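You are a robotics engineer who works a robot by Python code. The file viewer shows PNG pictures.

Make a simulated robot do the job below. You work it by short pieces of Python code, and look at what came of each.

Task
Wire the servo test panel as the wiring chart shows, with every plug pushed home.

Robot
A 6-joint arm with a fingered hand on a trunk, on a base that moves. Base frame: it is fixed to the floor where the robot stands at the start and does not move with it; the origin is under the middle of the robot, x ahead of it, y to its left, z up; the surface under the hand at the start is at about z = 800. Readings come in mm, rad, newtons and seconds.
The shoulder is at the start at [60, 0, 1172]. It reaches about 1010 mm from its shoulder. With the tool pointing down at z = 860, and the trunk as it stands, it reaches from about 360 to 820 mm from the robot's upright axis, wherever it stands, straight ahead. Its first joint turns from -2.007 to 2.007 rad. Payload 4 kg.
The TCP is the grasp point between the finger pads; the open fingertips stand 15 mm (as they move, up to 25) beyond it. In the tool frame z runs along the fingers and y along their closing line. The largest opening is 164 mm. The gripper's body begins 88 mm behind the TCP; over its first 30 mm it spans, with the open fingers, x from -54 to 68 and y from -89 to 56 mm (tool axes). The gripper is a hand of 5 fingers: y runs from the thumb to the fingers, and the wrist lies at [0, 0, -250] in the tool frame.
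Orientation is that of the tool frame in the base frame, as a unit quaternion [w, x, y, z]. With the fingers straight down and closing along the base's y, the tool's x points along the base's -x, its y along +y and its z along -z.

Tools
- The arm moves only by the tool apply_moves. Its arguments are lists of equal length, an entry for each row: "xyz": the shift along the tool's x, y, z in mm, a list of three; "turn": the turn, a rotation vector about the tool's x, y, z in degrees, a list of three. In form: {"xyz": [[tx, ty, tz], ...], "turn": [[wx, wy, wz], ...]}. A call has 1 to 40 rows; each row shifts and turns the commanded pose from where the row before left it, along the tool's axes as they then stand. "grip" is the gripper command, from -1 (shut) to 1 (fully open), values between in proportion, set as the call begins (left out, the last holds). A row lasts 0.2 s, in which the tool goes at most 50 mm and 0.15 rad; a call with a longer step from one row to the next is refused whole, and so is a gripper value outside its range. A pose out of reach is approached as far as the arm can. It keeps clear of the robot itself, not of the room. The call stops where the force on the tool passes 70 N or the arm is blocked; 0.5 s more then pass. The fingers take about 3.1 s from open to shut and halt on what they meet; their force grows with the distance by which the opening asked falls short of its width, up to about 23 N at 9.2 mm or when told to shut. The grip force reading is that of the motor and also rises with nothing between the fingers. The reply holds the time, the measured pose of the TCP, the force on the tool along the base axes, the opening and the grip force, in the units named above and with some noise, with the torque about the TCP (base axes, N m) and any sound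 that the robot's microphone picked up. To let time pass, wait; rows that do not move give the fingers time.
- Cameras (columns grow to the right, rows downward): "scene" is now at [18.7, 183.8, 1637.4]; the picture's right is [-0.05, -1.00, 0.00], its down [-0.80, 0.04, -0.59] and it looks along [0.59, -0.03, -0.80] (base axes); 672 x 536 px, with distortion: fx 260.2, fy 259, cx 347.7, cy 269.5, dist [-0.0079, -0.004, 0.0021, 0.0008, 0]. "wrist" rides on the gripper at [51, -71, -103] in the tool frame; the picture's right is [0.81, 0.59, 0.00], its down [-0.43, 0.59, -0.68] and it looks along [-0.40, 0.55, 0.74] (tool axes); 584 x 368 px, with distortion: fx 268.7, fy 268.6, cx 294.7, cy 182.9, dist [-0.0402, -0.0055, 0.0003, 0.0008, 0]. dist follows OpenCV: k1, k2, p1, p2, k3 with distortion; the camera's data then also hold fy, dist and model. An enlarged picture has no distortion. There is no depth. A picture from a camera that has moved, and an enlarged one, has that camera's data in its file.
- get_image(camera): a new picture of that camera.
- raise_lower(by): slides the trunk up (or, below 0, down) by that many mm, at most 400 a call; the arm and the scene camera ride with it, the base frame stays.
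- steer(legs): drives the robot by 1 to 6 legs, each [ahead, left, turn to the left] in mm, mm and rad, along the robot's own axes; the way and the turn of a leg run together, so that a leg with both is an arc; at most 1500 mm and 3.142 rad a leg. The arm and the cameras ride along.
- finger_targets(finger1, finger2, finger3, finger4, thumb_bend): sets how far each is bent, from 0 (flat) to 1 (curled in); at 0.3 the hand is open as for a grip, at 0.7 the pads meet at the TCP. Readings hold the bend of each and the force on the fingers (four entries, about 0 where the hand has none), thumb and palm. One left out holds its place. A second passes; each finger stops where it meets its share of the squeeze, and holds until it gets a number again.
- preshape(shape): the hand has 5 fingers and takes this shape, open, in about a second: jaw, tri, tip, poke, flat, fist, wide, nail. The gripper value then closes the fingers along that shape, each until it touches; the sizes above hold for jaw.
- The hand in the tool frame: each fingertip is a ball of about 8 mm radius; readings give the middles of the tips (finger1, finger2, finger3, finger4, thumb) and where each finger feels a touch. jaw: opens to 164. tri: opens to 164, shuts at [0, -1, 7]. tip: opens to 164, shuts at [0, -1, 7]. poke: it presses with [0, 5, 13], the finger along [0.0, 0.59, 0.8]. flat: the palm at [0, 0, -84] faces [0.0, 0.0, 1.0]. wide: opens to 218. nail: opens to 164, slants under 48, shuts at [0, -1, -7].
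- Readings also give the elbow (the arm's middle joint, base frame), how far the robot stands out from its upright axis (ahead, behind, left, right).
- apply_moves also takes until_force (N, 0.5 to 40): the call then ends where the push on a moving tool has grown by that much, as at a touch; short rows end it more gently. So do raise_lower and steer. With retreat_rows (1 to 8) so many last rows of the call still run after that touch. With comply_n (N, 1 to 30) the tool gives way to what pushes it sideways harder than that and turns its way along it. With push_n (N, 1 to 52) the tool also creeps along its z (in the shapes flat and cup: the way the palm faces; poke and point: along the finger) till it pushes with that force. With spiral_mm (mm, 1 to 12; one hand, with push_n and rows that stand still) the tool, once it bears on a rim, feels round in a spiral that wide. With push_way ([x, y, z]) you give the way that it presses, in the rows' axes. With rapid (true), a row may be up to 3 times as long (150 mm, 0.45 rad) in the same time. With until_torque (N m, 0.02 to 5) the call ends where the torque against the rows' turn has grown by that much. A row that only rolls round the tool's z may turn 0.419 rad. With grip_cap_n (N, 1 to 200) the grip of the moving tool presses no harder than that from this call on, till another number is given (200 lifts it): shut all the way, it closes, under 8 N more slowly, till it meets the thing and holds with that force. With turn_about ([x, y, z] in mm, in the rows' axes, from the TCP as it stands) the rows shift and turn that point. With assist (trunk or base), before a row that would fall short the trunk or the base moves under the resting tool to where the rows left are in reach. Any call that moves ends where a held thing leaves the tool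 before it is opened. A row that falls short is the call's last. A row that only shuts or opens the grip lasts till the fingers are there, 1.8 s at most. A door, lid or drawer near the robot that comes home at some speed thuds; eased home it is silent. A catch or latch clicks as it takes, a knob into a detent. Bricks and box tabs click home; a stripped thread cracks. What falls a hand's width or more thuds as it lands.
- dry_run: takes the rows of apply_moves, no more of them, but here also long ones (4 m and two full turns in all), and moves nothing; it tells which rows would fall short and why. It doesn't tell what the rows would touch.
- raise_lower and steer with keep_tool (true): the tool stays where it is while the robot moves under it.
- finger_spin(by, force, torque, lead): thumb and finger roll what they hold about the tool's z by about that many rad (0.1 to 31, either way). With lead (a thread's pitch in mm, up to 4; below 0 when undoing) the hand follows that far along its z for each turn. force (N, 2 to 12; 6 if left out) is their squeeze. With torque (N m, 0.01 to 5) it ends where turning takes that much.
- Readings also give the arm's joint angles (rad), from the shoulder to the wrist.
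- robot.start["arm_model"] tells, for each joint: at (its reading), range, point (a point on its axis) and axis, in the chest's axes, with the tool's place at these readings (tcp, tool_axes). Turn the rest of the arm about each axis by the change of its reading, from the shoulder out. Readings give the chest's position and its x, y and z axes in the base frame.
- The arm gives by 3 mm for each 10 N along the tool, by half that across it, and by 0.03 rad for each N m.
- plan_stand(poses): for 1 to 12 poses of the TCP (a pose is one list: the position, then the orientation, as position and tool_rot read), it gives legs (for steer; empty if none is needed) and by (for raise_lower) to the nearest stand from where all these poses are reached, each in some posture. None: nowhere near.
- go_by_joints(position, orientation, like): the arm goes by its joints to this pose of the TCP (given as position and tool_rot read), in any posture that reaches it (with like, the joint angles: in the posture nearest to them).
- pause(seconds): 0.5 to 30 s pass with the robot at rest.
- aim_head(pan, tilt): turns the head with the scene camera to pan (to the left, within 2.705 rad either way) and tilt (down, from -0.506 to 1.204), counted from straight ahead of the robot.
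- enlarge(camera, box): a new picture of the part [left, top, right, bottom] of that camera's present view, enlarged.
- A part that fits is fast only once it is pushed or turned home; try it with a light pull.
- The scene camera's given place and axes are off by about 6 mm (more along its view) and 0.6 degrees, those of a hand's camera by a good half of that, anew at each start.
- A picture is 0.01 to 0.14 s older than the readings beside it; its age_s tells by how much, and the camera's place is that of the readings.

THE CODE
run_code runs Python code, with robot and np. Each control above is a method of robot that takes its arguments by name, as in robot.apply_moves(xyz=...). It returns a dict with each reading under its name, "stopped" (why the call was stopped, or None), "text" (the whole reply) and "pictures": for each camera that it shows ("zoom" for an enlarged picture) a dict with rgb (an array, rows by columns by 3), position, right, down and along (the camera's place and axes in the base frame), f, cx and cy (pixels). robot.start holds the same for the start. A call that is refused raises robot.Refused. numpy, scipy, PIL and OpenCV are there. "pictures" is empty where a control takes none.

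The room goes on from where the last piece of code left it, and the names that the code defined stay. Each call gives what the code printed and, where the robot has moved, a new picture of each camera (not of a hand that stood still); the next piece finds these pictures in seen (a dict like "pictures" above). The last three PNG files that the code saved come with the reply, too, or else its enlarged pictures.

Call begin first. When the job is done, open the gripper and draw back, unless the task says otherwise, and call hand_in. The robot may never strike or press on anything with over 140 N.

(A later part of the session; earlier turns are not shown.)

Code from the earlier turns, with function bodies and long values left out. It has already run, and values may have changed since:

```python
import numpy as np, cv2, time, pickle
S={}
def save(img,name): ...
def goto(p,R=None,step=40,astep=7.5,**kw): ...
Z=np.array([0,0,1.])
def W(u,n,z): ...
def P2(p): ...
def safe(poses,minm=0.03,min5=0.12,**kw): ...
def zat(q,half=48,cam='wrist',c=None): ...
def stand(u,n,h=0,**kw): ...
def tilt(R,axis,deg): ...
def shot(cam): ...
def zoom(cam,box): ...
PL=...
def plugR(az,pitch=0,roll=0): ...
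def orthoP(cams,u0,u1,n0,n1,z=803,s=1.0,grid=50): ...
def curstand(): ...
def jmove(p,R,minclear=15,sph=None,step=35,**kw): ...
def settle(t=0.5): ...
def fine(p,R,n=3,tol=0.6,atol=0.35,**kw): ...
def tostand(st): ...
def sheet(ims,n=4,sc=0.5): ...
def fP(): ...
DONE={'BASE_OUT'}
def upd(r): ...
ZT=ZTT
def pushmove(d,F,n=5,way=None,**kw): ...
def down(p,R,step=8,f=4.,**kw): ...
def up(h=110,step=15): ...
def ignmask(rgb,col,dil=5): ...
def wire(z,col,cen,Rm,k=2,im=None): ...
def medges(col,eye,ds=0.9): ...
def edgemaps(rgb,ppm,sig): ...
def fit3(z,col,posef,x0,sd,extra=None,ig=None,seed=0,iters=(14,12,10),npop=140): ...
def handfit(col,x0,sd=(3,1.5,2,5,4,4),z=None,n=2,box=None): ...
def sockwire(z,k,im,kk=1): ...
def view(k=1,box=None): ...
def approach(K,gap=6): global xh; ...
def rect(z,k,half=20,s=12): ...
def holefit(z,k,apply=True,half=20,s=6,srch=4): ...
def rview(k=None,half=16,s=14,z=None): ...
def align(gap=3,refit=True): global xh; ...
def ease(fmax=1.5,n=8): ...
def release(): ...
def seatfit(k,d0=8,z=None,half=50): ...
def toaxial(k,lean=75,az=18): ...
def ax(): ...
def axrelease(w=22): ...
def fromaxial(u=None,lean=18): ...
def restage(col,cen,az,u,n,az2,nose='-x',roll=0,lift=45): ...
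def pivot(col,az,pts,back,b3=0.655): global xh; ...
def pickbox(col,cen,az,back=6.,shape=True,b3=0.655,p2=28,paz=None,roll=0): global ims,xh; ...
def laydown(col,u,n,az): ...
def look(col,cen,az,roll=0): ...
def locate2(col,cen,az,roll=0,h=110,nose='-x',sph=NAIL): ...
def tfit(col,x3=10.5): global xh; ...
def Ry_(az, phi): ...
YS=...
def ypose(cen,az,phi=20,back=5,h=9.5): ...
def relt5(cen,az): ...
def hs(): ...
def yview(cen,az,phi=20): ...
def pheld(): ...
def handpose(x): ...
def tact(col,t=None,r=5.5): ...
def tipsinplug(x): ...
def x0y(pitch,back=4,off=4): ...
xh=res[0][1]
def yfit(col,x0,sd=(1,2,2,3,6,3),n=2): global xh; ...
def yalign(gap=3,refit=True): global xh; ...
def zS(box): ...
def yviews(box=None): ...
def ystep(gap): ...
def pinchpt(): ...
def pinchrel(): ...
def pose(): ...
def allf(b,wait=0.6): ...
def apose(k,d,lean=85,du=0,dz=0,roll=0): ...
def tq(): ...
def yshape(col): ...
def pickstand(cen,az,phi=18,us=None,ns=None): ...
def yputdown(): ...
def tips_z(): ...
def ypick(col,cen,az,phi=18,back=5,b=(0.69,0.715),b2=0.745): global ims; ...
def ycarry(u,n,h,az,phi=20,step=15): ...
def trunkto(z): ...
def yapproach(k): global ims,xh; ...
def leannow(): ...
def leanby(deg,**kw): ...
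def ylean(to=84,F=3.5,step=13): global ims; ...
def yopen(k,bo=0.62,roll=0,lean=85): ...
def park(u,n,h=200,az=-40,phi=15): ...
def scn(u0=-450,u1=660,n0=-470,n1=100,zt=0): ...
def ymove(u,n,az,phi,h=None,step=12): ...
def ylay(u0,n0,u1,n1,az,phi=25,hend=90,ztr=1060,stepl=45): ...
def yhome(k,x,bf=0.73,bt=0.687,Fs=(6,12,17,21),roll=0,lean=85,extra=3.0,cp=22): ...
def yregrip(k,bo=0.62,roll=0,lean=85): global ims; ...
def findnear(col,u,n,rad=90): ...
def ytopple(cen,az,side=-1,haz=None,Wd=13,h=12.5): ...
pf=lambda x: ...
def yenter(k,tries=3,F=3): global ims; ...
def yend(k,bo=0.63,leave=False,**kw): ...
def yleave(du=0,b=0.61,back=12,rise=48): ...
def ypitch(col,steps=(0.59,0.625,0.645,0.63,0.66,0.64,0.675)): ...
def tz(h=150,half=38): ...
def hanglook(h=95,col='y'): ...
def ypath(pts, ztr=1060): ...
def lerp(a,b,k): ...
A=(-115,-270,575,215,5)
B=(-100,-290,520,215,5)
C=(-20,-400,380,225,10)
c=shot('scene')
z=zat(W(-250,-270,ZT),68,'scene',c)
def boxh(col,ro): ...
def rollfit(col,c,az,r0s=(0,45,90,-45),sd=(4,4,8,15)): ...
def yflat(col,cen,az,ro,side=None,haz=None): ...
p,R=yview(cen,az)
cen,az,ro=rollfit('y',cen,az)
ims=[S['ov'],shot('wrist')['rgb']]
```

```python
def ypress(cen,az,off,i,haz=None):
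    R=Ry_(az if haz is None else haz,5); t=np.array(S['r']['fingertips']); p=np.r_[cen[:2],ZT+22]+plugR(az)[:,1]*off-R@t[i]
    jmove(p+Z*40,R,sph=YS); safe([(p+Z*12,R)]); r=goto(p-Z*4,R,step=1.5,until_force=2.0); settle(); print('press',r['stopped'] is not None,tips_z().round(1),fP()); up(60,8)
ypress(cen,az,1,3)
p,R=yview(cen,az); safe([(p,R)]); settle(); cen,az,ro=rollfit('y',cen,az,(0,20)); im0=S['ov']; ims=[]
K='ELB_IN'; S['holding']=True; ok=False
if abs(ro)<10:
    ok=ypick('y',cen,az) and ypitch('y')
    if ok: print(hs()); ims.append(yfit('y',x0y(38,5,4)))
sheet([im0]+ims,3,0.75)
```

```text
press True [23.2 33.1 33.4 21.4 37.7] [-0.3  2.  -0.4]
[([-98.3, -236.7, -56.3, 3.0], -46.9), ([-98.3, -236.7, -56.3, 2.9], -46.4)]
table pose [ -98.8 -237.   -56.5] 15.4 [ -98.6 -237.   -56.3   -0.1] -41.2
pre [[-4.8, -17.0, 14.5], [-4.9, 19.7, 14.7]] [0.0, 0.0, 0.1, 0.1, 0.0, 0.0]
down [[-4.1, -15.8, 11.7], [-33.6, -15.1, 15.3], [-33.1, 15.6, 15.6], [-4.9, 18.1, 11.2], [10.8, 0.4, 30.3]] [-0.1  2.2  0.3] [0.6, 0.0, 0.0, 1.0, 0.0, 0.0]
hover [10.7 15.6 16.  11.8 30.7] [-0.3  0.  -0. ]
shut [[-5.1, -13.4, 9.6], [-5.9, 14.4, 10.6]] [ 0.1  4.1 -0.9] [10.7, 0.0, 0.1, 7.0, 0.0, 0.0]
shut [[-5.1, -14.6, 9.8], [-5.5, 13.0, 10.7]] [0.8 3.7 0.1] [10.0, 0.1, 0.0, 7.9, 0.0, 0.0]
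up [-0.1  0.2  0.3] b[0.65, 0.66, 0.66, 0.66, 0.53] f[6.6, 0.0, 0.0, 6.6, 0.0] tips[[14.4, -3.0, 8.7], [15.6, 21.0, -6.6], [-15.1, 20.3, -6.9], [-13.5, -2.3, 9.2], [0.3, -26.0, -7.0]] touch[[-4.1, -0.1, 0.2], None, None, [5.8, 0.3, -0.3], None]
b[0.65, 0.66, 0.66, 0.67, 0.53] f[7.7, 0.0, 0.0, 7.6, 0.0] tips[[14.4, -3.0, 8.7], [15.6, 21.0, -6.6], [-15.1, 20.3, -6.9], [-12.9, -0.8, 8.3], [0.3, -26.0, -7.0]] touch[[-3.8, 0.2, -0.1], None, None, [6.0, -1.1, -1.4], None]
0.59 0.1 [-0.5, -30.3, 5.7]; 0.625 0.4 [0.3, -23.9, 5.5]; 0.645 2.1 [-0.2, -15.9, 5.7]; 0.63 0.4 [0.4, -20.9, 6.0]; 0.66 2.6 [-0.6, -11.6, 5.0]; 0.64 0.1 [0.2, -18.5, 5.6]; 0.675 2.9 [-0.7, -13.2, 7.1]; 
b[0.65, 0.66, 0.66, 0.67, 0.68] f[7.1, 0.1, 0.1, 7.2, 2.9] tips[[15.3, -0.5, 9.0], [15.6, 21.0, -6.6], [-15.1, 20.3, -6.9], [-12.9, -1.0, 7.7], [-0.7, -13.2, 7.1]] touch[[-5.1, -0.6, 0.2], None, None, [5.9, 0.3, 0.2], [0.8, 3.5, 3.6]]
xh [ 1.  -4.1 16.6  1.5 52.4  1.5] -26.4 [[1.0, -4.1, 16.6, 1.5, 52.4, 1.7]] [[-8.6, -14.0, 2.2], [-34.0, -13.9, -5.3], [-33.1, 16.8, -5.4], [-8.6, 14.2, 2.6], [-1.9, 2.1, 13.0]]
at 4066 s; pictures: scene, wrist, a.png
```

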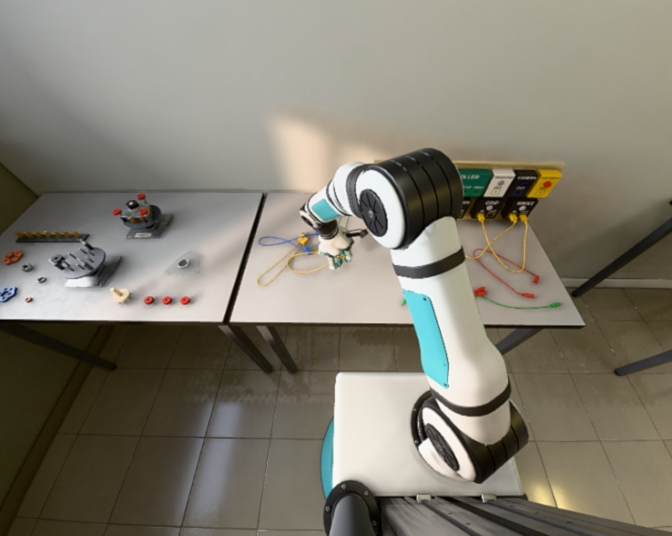

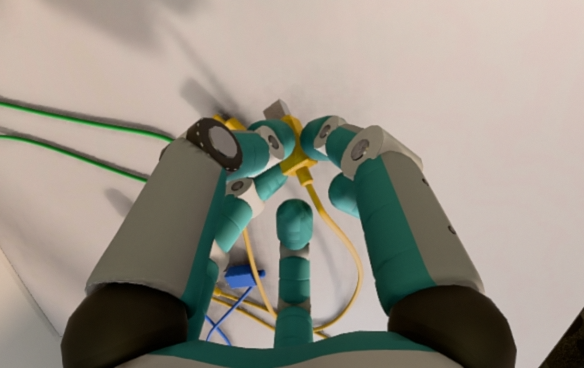

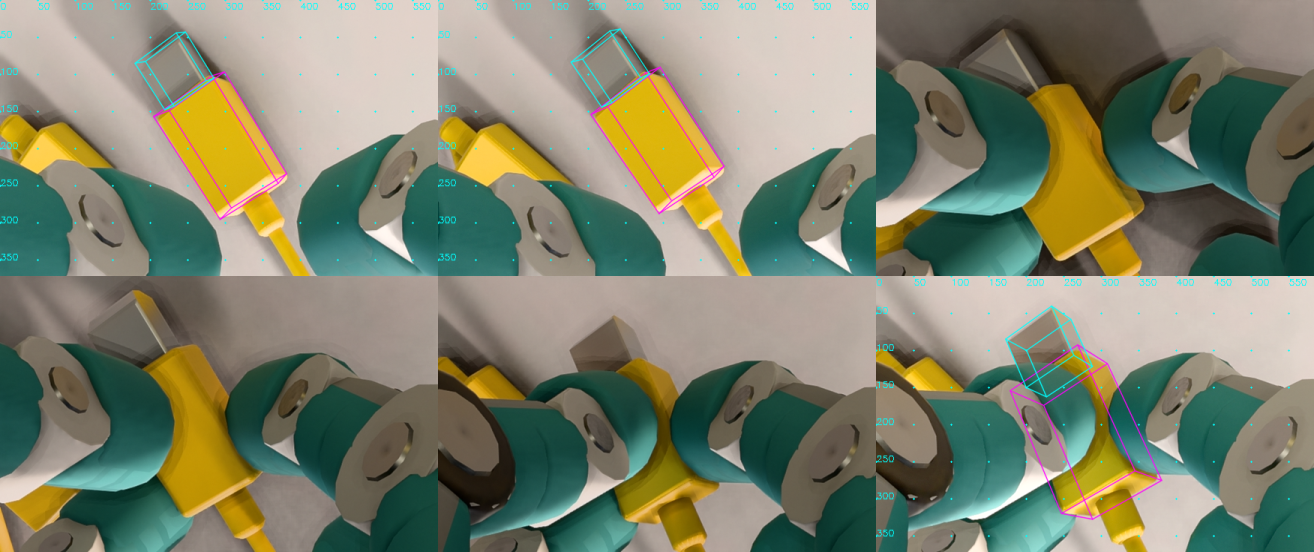

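```python
up(40,10); ycarry(100,-220,90,-60,25); stand(420,-830,0,keep_tool=True); trunkto(1020); ycarry(160,-190,85,-25,38)
im0=[yfit('y',xh)]; yapproach(K); ok=yenter(K); im0+=ims[-2:]
if ok: ylean()
sheet(im0+ims,3,0.75)
```

```text
carry [ 102. -221.  890.] [-0.   0.1  0. ] [7.2, 0.0, 0.0, 7.2, 2.6, 0.0] [-0.182, 0.482, 0.0, 1.916, -0.667, 0.703, -1.398]
trunk None 1019.2
carry [ 160. -191.  884.] [-0.2 -0.1  0.6] [7.4, 0.0, 0.0, 7.3, 1.8, 0.1] [-0.623, 0.504, 0.0, 1.756, -0.911, 0.749, -1.424]
xh [ 1.  -3.8 16.9  2.6 57.   1.3] -30.7 [[1.0, -3.8, 16.9, 2.6, 57.0, 1.4]] [[-9.1, -13.9, 1.8], [-33.8, -13.3, -7.7], [-32.3, 17.4, -7.7], [-8.6, 14.4, 2.3], [-3.0, 2.1, 13.2]]
loc ['ELB_IN'] du,dn,dz,dth [ 0.542 -1.504 -0.009  0.   ] sd [0.38 0.87 0.7 ] res 0.0
xh [ 1.  -3.6 17.1  2.6 57.9  0.6] -27.6 [[1.1, -3.6, 17.0, 2.6, 57.9, 0.6]] [[-9.1, -13.8, 1.8], [-33.8, -13.1, -8.1], [-32.2, 17.6, -7.7], [-8.7, 14.4, 2.6], [-3.2, 2.0, 13.4]]
loc ['ELB_IN'] du,dn,dz,dth [ 0.686 -0.212 -0.002  0.   ] sd [0.41 0.75 0.7 ] res 0.0
xh [ 0.9 -3.7 16.9  2.2 57.8 -1.2] -31.4 [] [[-8.9, -14.1, 1.3], [-33.6, -13.2, -8.6], [-32.3, 17.4, -7.2], [-8.7, 14.1, 3.0], [-3.1, 1.4, 13.3]]
hole apparent 0.2,0.5 score 83,75 -> du 0.0 dn 0.4 dz 0.0
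was [-0.17  1.16 -7.09] now [-1.74  0.53 -2.94] [ 0.1 -0.1  0.4]
hole apparent -1.5,0.7 score 79,77 -> du -1.8 dn 0.5 dz 0.1
was [ 0.02  0.53 -3.45] now [ 0.94 -1.05 -1.2 ] [ 0.4 -0.5 -0.3]
hole apparent 1.1,-0.2 score 73,76 -> du 1.2 dn -0.1 dz -0.0
[-0.24 -1.05 -1.05]
xh [ 0.9 -2.8 16.6  2.3 60.5 -1.7] -23.8 [] [[-8.3, -14.2, 1.3], [-32.4, -13.2, -9.7], [-31.1, 17.4, -8.0], [-8.0, 14.0, 3.2], [-3.2, 1.1, 13.1]]
hole apparent 0.4,-1.4 score 52,76 -> du 1.0 dn -1.0 dz -0.1
enter True [-0.28 -0.86  1.63] [ 0.2  0.1 -2.5] [7.9, 0.0, 0.1, 8.0, 1.6, 0.0]
xh [ 1.  -3.3 16.8  2.8 59.3 -0.7] -30.0 [] [[-8.8, -13.9, 1.4], [-33.2, -12.9, -9.1], [-31.6, 17.7, -8.0], [-8.3, 14.2, 2.9], [-3.4, 1.5, 12.8]]
hole apparent -1.3,-0.2 score 59,77 -> du -1.2 dn -0.1 dz -0.0
xh [ 0.8 -2.3 16.9  3.3 61.5 -2. ] -26.4 [] [[-8.7, -14.1, 1.7], [-32.6, -12.6, -9.7], [-30.8, 18.0, -7.9], [-7.9, 14.0, 3.7], [-3.5, 1.0, 13.6]]
hole apparent 0.7,0.0 score 58,75 -> du 0.7 dn 0.0 dz 0.0
enter True [-0.96 -2.77  3.12] [-0.1 -0.4 -2.5] [8.0, 0.0, 0.0, 8.1, 1.8, 0.0]
at 4101 s; pictures: scene, wrist, a.png
```

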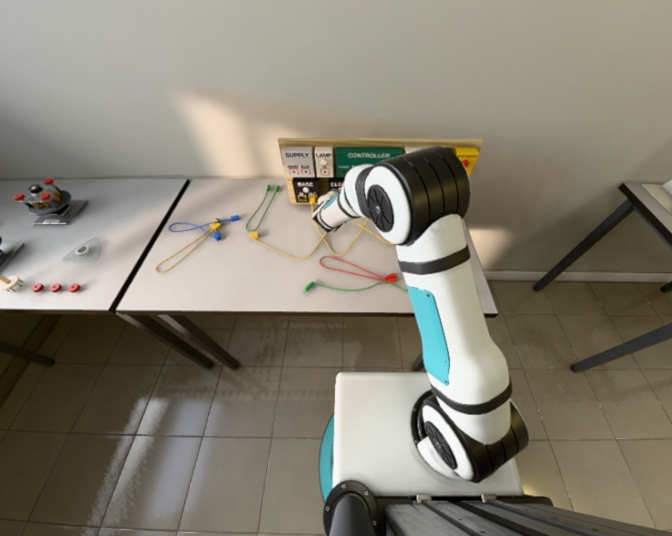

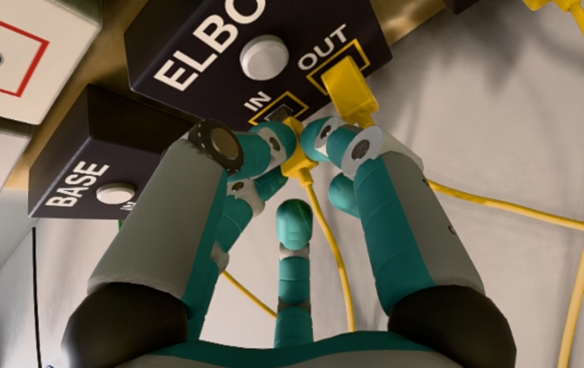

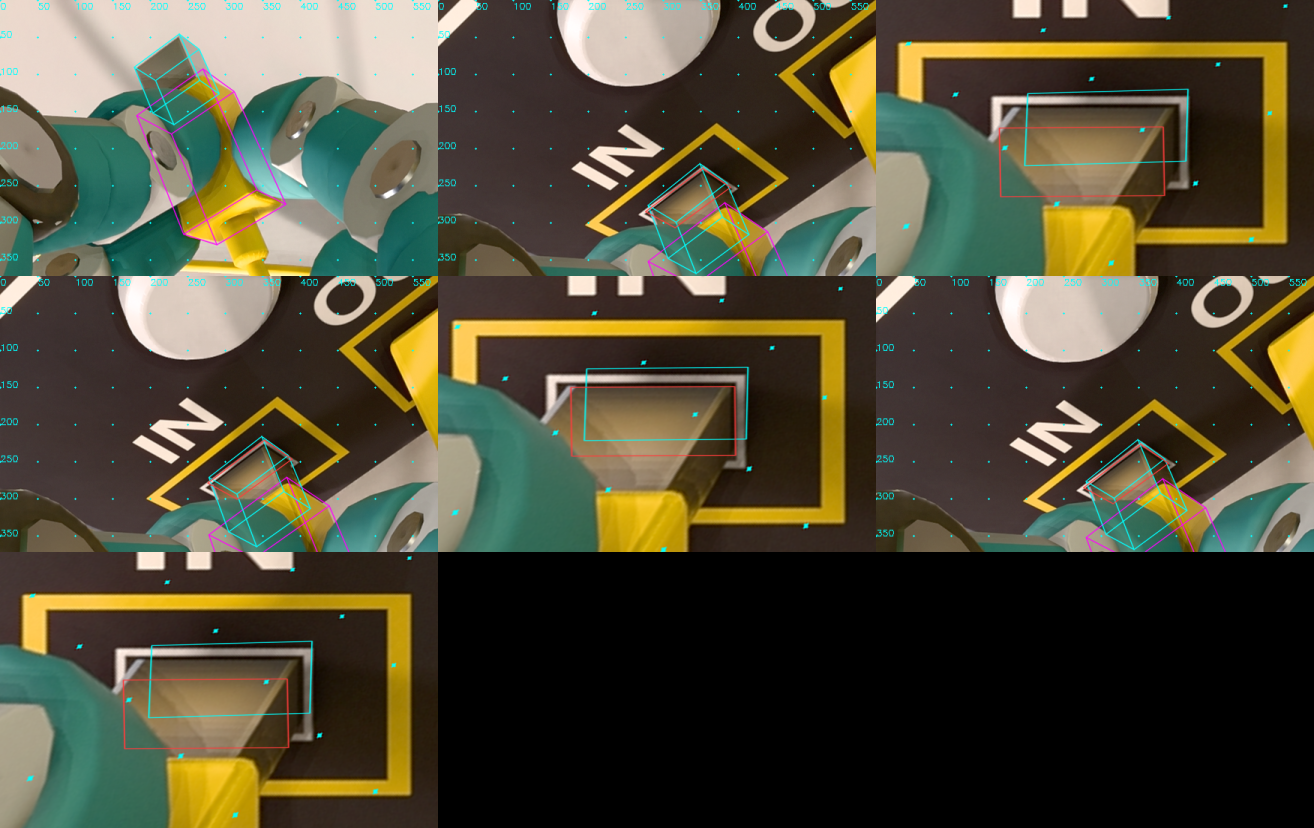

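```python
ylean(F=4); sheet(ims,3,0.75)
```

```text
58 [ -0.5 -29.2   2.9] [-0.   0.2 -2.9] [8.0, 0.0, 0.0, 8.0, 1.8, 0.0] [-2.049, 0.466, -0.742]
71 [ -1.3 -29.    3.8] [-0.2 -1.2 -3.1] [8.3, 0.0, 0.0, 8.5, 0.1, 0.0] [-2.372, 0.745, -0.405]
84 [ -0.8 -25.8   2.7] [ 0.2 -0.7 -5.1] [8.8, 0.1, 0.1, 8.9, 0.2, 0.0] [-2.515, 1.049, -0.262]
at 4109 s; pictures: scene, wrist, a.png
```

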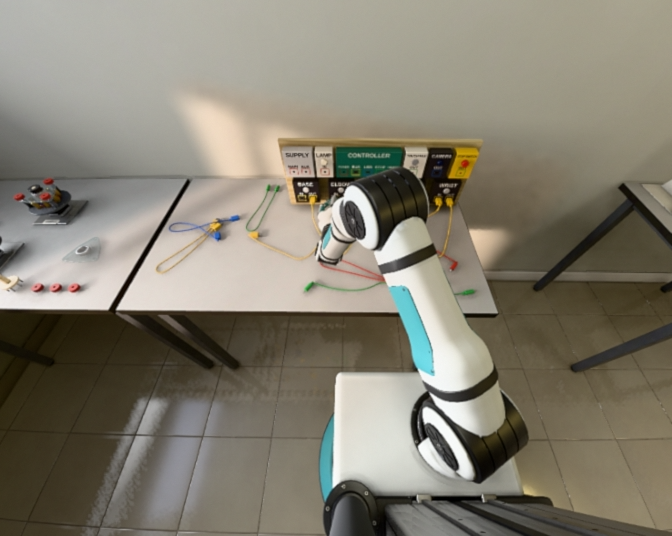

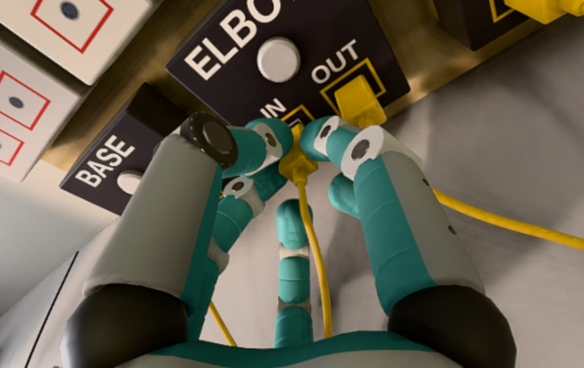

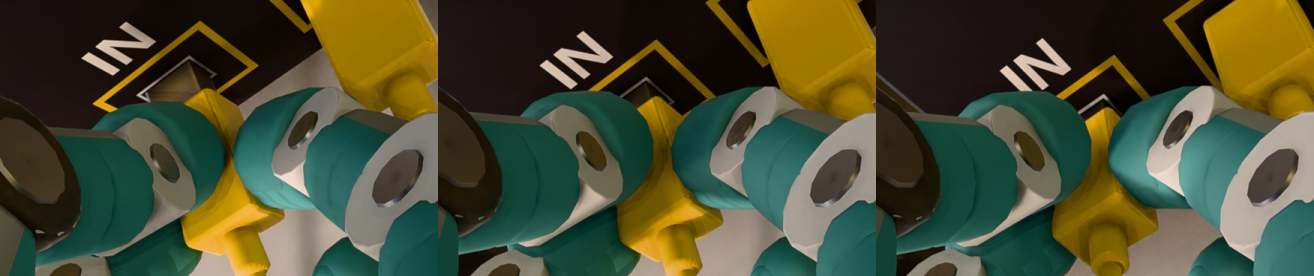

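```python
ok=yend(K)
if ok: print(yleave(du=-8),len(DONE))
```

```text
pinch [ -0.9 -25.3   3.2] [ 0.2 -1.1 -5.3]
open [0.0, 0.0, 0.0, 0.0, 0.0, 0.0] [ 0.2 -0.  -0. ]
[0.0, 0.0, 0.0, 0.0, 0.0, 0.0]
hole apparent -0.2,0.6 score 35,63 -> du -0.5 dn 0.7 dz 0.2
seat [ 8.8 -2.1  5.4 -0.6 -0.8  0.6] -29.1 of 12.0
[ -1.6 -33.2  -0.5]
b[0.65, 0.66, 0.66, 0.66, 0.66] f[5.3, 4.1, 3.7, 5.1, 5.4] tips[[14.9, -3.5, 8.9], [8.0, 11.2, 9.2], [-8.4, 11.7, 9.0], [-12.6, -3.3, 7.6], [0.0, -11.7, 4.9]] touch[[-5.5, -0.1, -0.2], [0.7, -5.0, -1.0], [1.4, -5.3, -1.4], [5.0, -0.9, -0.3], [-0.4, 5.2, 0.8]] [ 0.4 -0.  -2.9] [-27. -10.  24.]
6 [ 0.2  0.  -4.8] [-31. -40.  -6.] [ -0.5 -34.6  -0.9] [5.3, 4.4, 3.8, 5.6, 5.7, 0.0]
12 [ 0.4  1.3 -7.9] [ 17.  10. -23.] [ -2.4 -29.3  -1.9] [5.8, 4.2, 3.6, 5.8, 5.0, 0.1]
HEARD 4128.5 snap
17 [  2.    3.2 -15.9] [ 98. -50. -24.] [ -1.9 -24.6  -1.7] [6.5, 4.7, 4.4, 5.6, 8.4, 0.1]
OK True
open [1.7, 0.0, 0.0, 0.1, 0.0, 0.0] [-1.2  0.4 -1. ]
hole apparent -0.5,-0.1 score 34,53 -> du -0.5 dn -0.1 dz -0.0
seat [11.6  2.1 -0.7 -0.4 -0.4  0. ] -29.4 of 12.0
True 7
at 4146 s; pictures: scene, wrist, a.png
```

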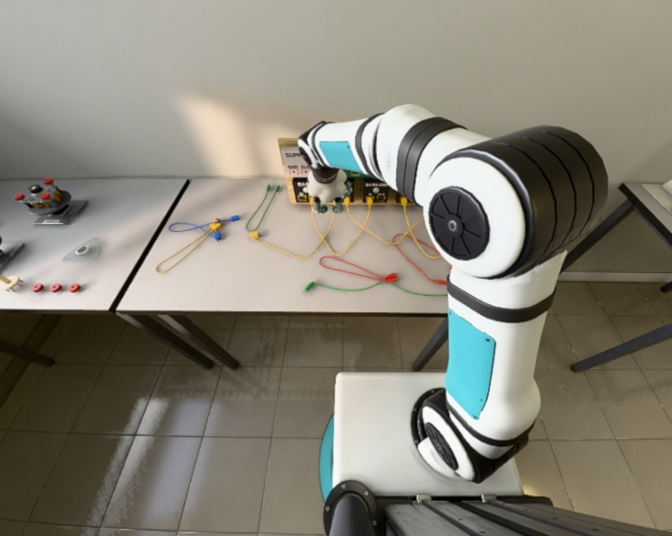

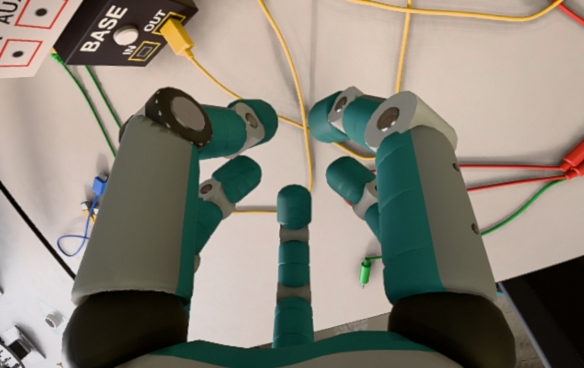

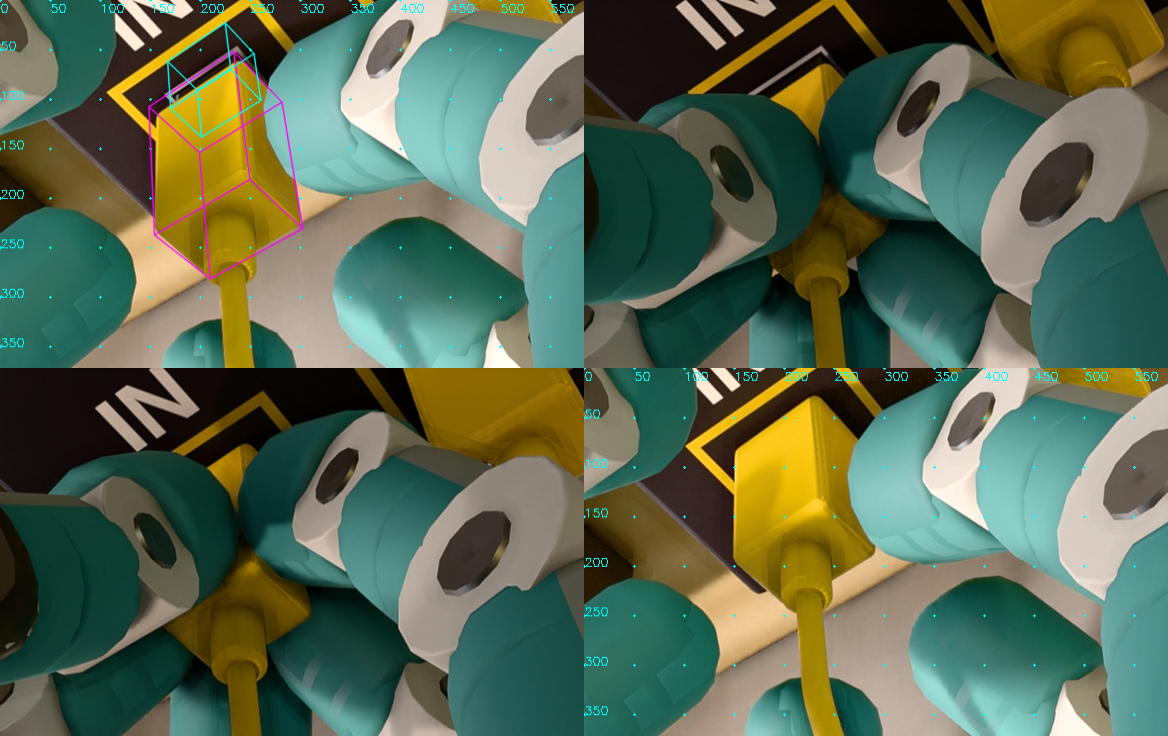

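```python
K='SH_OUT'; yshape('y'); stand(100,-830,0); cen=W(-90,-195,ZT+8)
tostand(pickstand(cen,100)); p,R=yview(cen,100); jmove(p+Z*25,R,sph=YS); settle(0.8); w=shot('wrist'); save(orthoP([w,zat(cen,80)],-180,0,-280,-110,ZT+8,5,grid=20),'a.png')
```

```text
b[0.63, 0.67, 0.67, 0.63, 0.52] f[0.0, 0.0, 0.0, 0.0, 0.0] tips[[22.2, -6.7, 7.1], [15.1, 20.1, -7.4], [-14.6, 20.9, -7.3], [-20.6, -6.9, 6.3], [0.0, -26.3, -6.5]] touch[None, None, None, None, None]
(np.float64(0.32), (np.float64(101.27386475631992), np.float64(-829.9126679268454), 0, 1020.4), array([-0.18,  0.69,  0.  ,  1.54,  0.39,  0.95,  1.34]))
at 4171 s; pictures: scene, wrist, a.png
```

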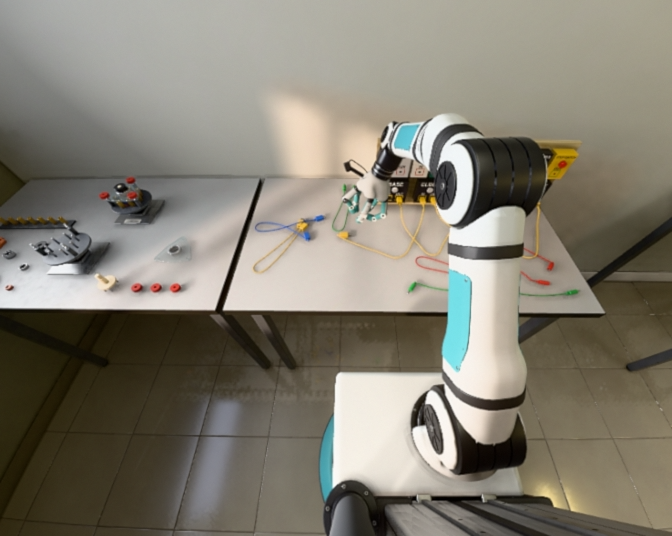

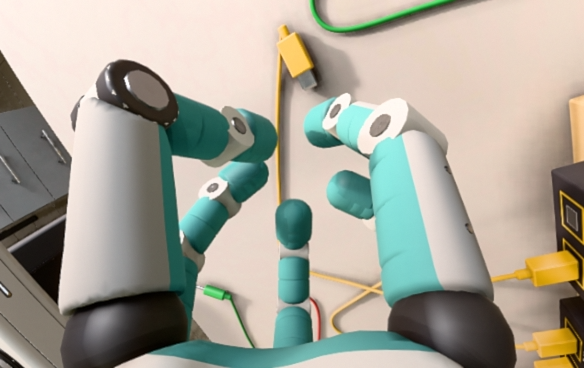

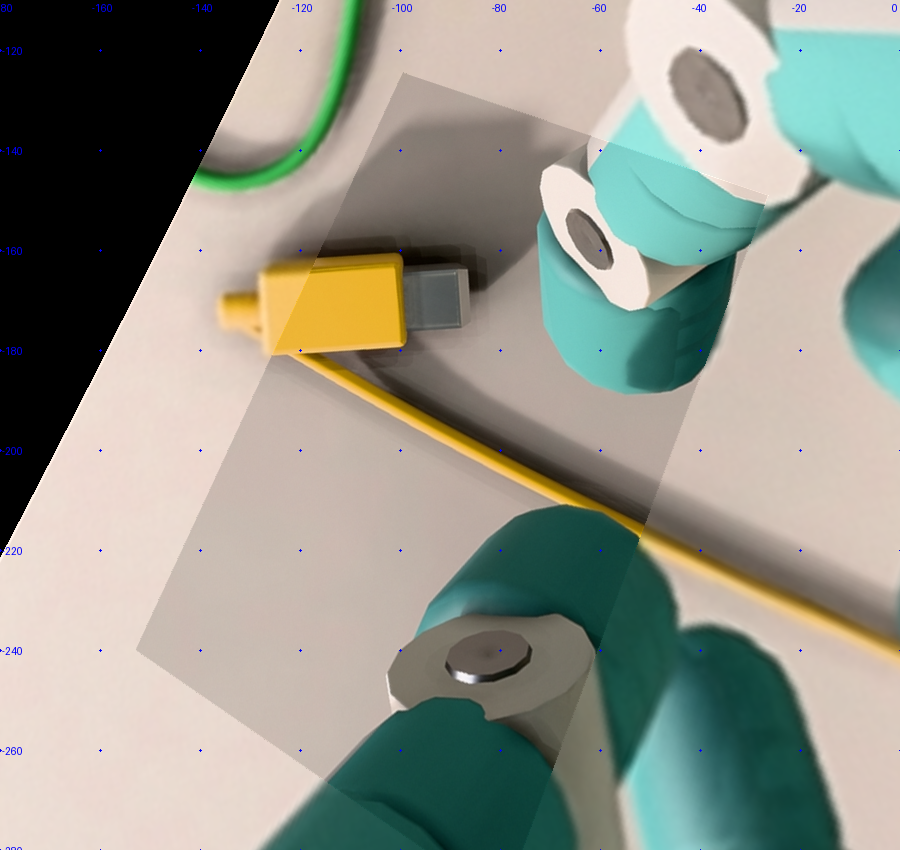

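```python
def ydrag(path,haz,i=3,F=1.5,h0=50,roll=14):
    R=Ry_(haz,5); t=np.array(S['r']['fingertips']); R1=tilt(R,plugR(haz)[:,0],roll); R2=tilt(R,plugR(haz)[:,0],-roll); R=R1 if (R1@t[i])[2]<(R2@t[i])[2] else R2
    at=lambda u,n,h:W(u,n,ZT+h)-R@t[i]
    jmove(at(*path[0],h0),R,sph=YS); safe([(at(*path[0],17),R)],step=8,until_force=2)
    r=goto(at(*path[0],5),R,step=1.5,until_force=1.0); settle(); print('touch',tips_z().round(1),fP())
    for u,n in path[1:]:
        d=at(u,n,0)-S['p']; d[2]=0; r=pushmove(d,F,int(np.linalg.norm(d)/5)+1,way=-Z)
    up(h0,10)
ydrag([(-70,-188),(-95,-225),(-120,-250)],160,3)
cen=W(-113,-171,ZT+6.5); p,R=yview(cen,-88); jmove(p,R,sph=YS); settle(0.8); w=shot('wrist'); save(orthoP([w,zat(cen,80)],-190,-10,-280,-110,ZT+8,5,grid=20),'a.png')
```

```text
touch [21.8 32.7 25.2 13.  32.1] [-0.1  0.2  0.5]
at 4187 s; pictures: scene, wrist, a.png
```

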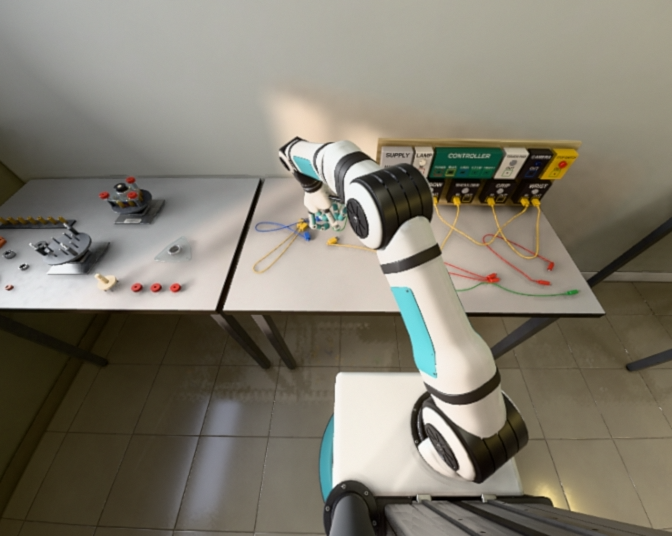

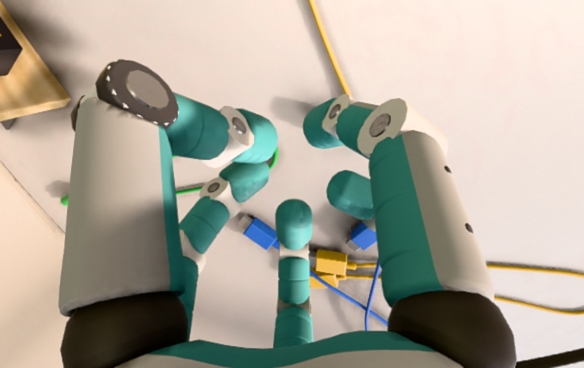

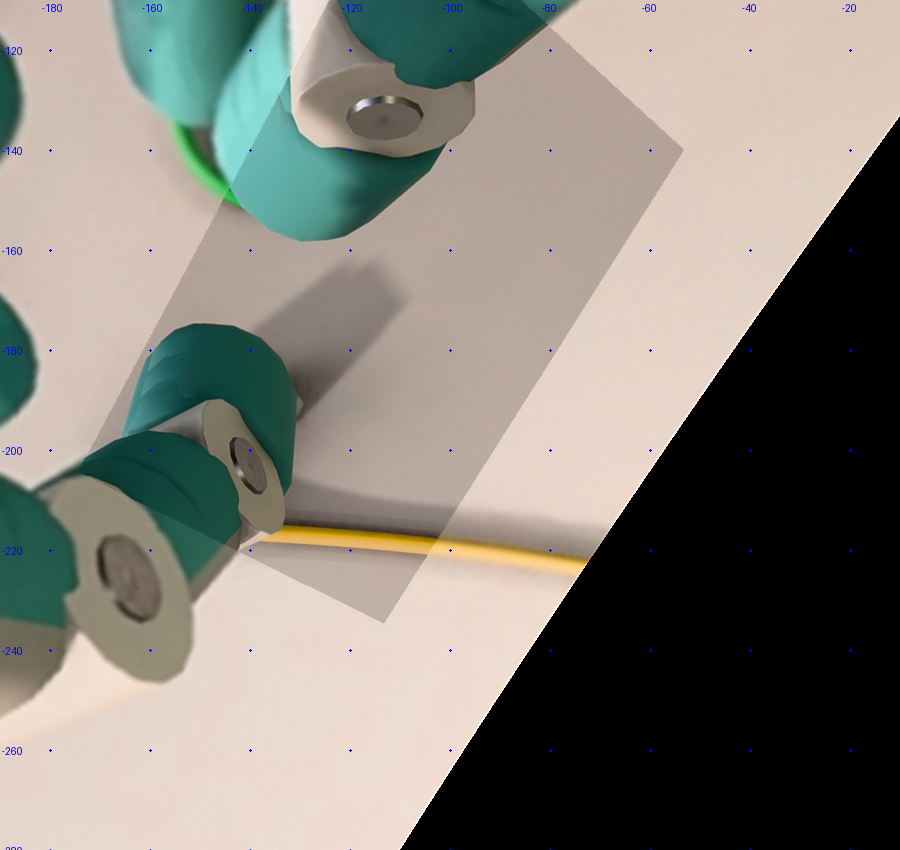

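```python
cen=W(-150,-200,ZT+6.5); p,R=yview(cen,-60); jmove(p+Z*10,R,sph=YS); settle(0.8); w=shot('wrist'); save(orthoP([w,zat(cen,80)],-230,-50,-290,-120,ZT+8,5,grid=20),'a.png')
```

```text
at 4189 s; pictures: scene, wrist, a.png
```

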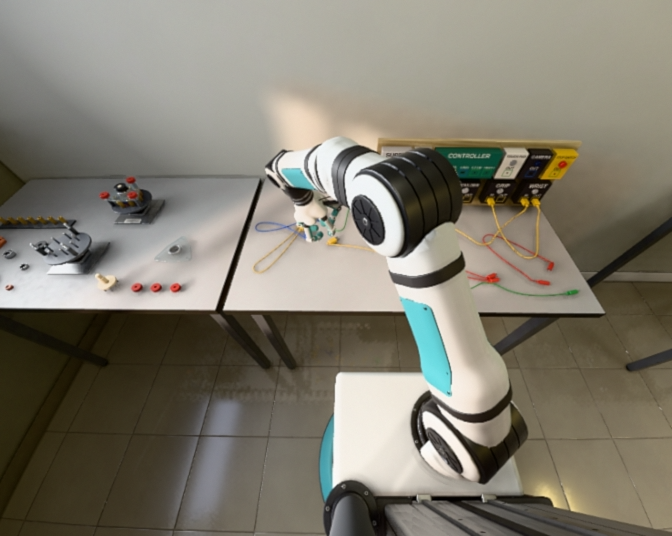

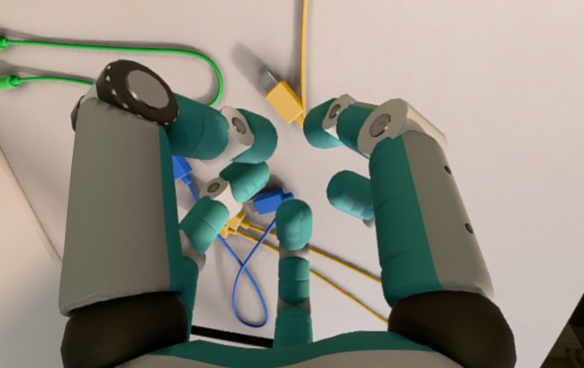

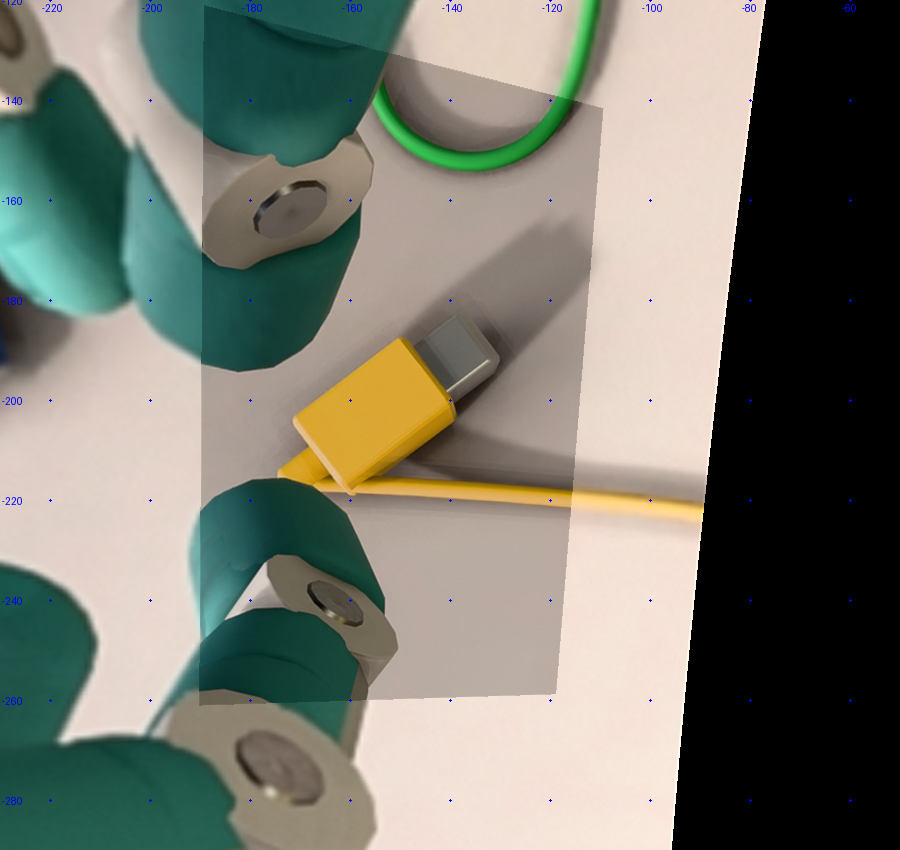

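```python
def ypush(path,haz,i=3,h=12.,roll=14,h0=55):
    R=Ry_(haz,5); t=np.array(S['r']['fingertips']); R1=tilt(R,plugR(haz)[:,0],roll); R2=tilt(R,plugR(haz)[:,0],-roll); R=R1 if (R1@t[i])[2]<(R2@t[i])[2] else R2
    at=lambda u,n,h:W(u,n,ZT+h)-R@t[i]
    jmove(at(*path[0],h0),R,sph=YS); down(at(*path[0],h+3),R); goto(at(*path[0],h),R,step=1.5,until_force=1.5); settle(); print('at',tips_z().round(1),fP())
    for u,n in path[1:]:
        r=goto(at(u,n,h),R,step=3,until_force=3)
        if r['stopped']: print(r['stopped'])
    up(h0,10)
ypush([(-118,-204),(-135,-190),(-155,-181),(-178,-184),(-192,-196)],215,3)
cen=W(-172,-205,ZT+6.5); p,R=yview(cen,60); jmove(p+Z*10,R,sph=YS); settle(0.8); w=shot('wrist'); save(orthoP([w,zat(cen,80)],-260,-80,-290,-120,ZT+8,5,grid=20),'a.png')
```

```text
at [19.6 29.8 22.4 10.5 28.9] [ 0.4 -0.1  0.1]
at 4212 s; pictures: scene, wrist, a.png
```

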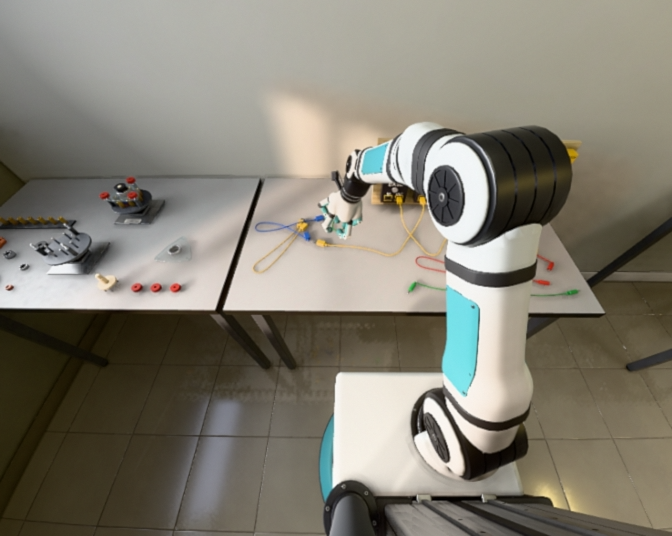

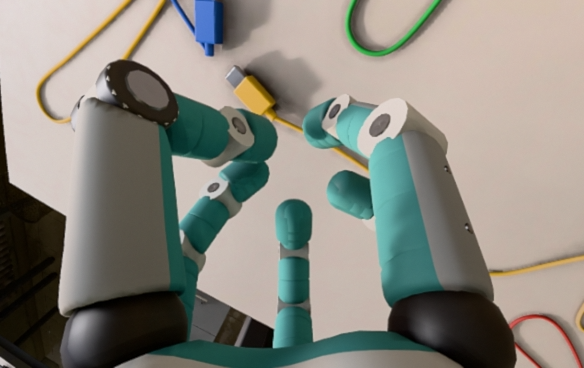

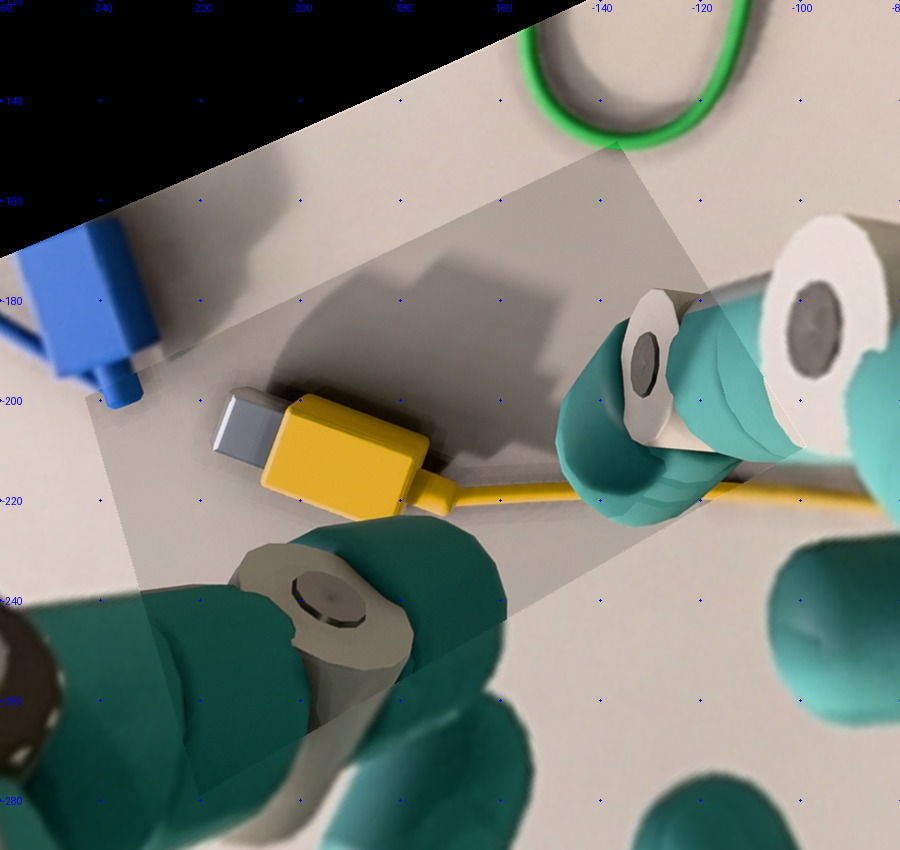

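```python
S['holding']=True
ok=ypick('y',W(-192,-212,ZT+6.5),71)
if ok:
    ycarry(-170,-225,45,100,15); ok=ypitch('y')
if ok: print(hs()); ims.append(yfit('y',x0y(40,5,4)))
im0=ims
if ok:
    up(40,10); ycarry(-40,-300,110,170,12); ycarry(170,-290,120,250,20); stand(585,-830,0,keep_tool=True); trunkto(1020); ycarry(325,-190,85,-25,35); im0.append(yfit('y',xh)); im0.append(shot('wrist')['rgb'])
sheet(im0,3,0.75)
```

```text
table pose [-191.5 -213.1   69.8] 7.1 [-191.5 -213.2   69.3    0.1] -52.3
pre [[-5.0, -16.9, 13.7], [-5.1, 17.9, 14.4]] [0.0, 0.1, 0.0, 0.0, 0.0, 0.0]
down [[-3.1, -17.9, 10.9], [-33.3, -14.6, 15.9], [-33.2, 15.2, 15.5], [-3.7, 18.5, 11.1], [12.0, 0.7, 29.4]] [0.2 0.6 0.2] [0.3, 0.0, 0.0, 0.2, 0.0, 0.0]
hover [11.7 17.4 17.  12.6 30.9] [ 0.1  0.  -0.2]
shut [[-5.9, -13.8, 11.0], [-5.0, 14.0, 11.1]] [-0.2  4.2 -0.6] [7.6, 0.0, 0.0, 8.4, 0.1, 0.1]
shut [[-6.1, -13.6, 11.6], [-5.8, 14.0, 11.0]] [-0.5  3.9  0.7] [7.7, 0.0, 0.1, 7.5, 0.0, 0.1]
up [ 0.1  0.  -0. ] b[0.66, 0.67, 0.67, 0.65, 0.52] f[6.6, 0.0, 0.0, 6.6, 0.0] tips[[13.6, -3.4, 9.0], [15.2, 21.0, -7.6], [-14.6, 20.9, -7.3], [-14.2, -2.7, 9.5], [0.0, -26.3, -6.5]] touch[[-5.5, 0.6, -1.0], None, None, [5.6, -0.3, -0.2], None]
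b[0.66, 0.67, 0.67, 0.66, 0.52] f[7.7, 0.0, 0.0, 7.7, 0.0] tips[[14.0, -1.8, 8.8], [15.2, 21.0, -7.6], [-14.6, 20.9, -7.3], [-14.6, -2.0, 9.3], [0.0, -26.3, -6.5]] touch[[-5.8, -0.4, 0.1], None, None, [5.7, 0.1, -0.1], None]
carry [-170. -226.  845.] [ 0.3 -0.2  0.3] [7.8, 0.0, 0.0, 7.8, 0.0, 0.0] [-0.342, 0.618, 0.0, 1.555, 0.325, 0.949, 1.559]
0.59 0.0 [0.8, -30.6, 6.6]; 0.625 0.1 [0.3, -23.3, 6.4]; 0.645 0.9 [0.3, -19.4, 7.2]; 0.63 0.1 [-0.2, -24.5, 6.1]; 0.66 4.6 [-0.6, -15.4, 9.0]; 0.64 0.0 [0.5, -24.6, 7.0]; 0.675 0.5 [0.2, -15.4, 5.7]; 
b[0.67, 0.67, 0.67, 0.66, 0.66] f[7.7, 0.0, 0.0, 7.7, 0.5] tips[[12.8, 0.4, 7.5], [15.2, 21.0, -7.6], [-14.6, 20.9, -7.3], [-14.9, 0.4, 7.9], [0.2, -15.4, 5.7]] touch[[-5.5, 0.0, -0.1], None, None, [6.4, -0.2, -0.1], [-0.5, 2.4, 7.4]]
xh [-1.3 -0.3 16.4  0.7 32.5  1.3] -20.5 [[-1.3, -0.4, 16.3, 0.7, 32.5, 1.4]] [[-5.6, -13.9, 7.4], [-31.1, -15.9, 9.1], [-30.5, 13.9, 8.2], [-5.0, 13.8, 6.4], [7.0, -1.2, 17.1]]
carry [ -41. -299.  911.] [-0.  -0.3  0.1] [7.8, 0.0, 0.1, 7.6, 0.5, 0.0] [-0.236, 0.389, 0.0, 1.726, 0.087, 1.22, 0.374]
carry [ 173. -290.  919.] [-0.2 -0.4  0. ] [7.8, 0.0, 0.0, 7.7, 0.5, 0.0] [-0.003, 0.314, 0.0, 1.838, -0.36, 1.129, -1.037]
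carry [ 325. -190.  885.] [ 0.2  0.3 -0.3] [7.7, 0.0, 0.0, 7.7, 0.3, 0.0] [-0.284, 0.325, 0.0, 2.007, -0.899, 0.504, -1.679]
xh [-0.2 -2.5 13.8 -1.1 28.  -0.5] -17.9 [[-0.1, -2.6, 13.8, -0.9, 28.9, 0.8]] [[-5.3, -13.2, 4.1], [-30.6, -16.1, 7.7], [-30.9, 13.7, 7.8], [-5.5, 14.5, 3.7], [8.5, -0.5, 12.2]]
at 4268 s; pictures: scene, wrist, a.png
```

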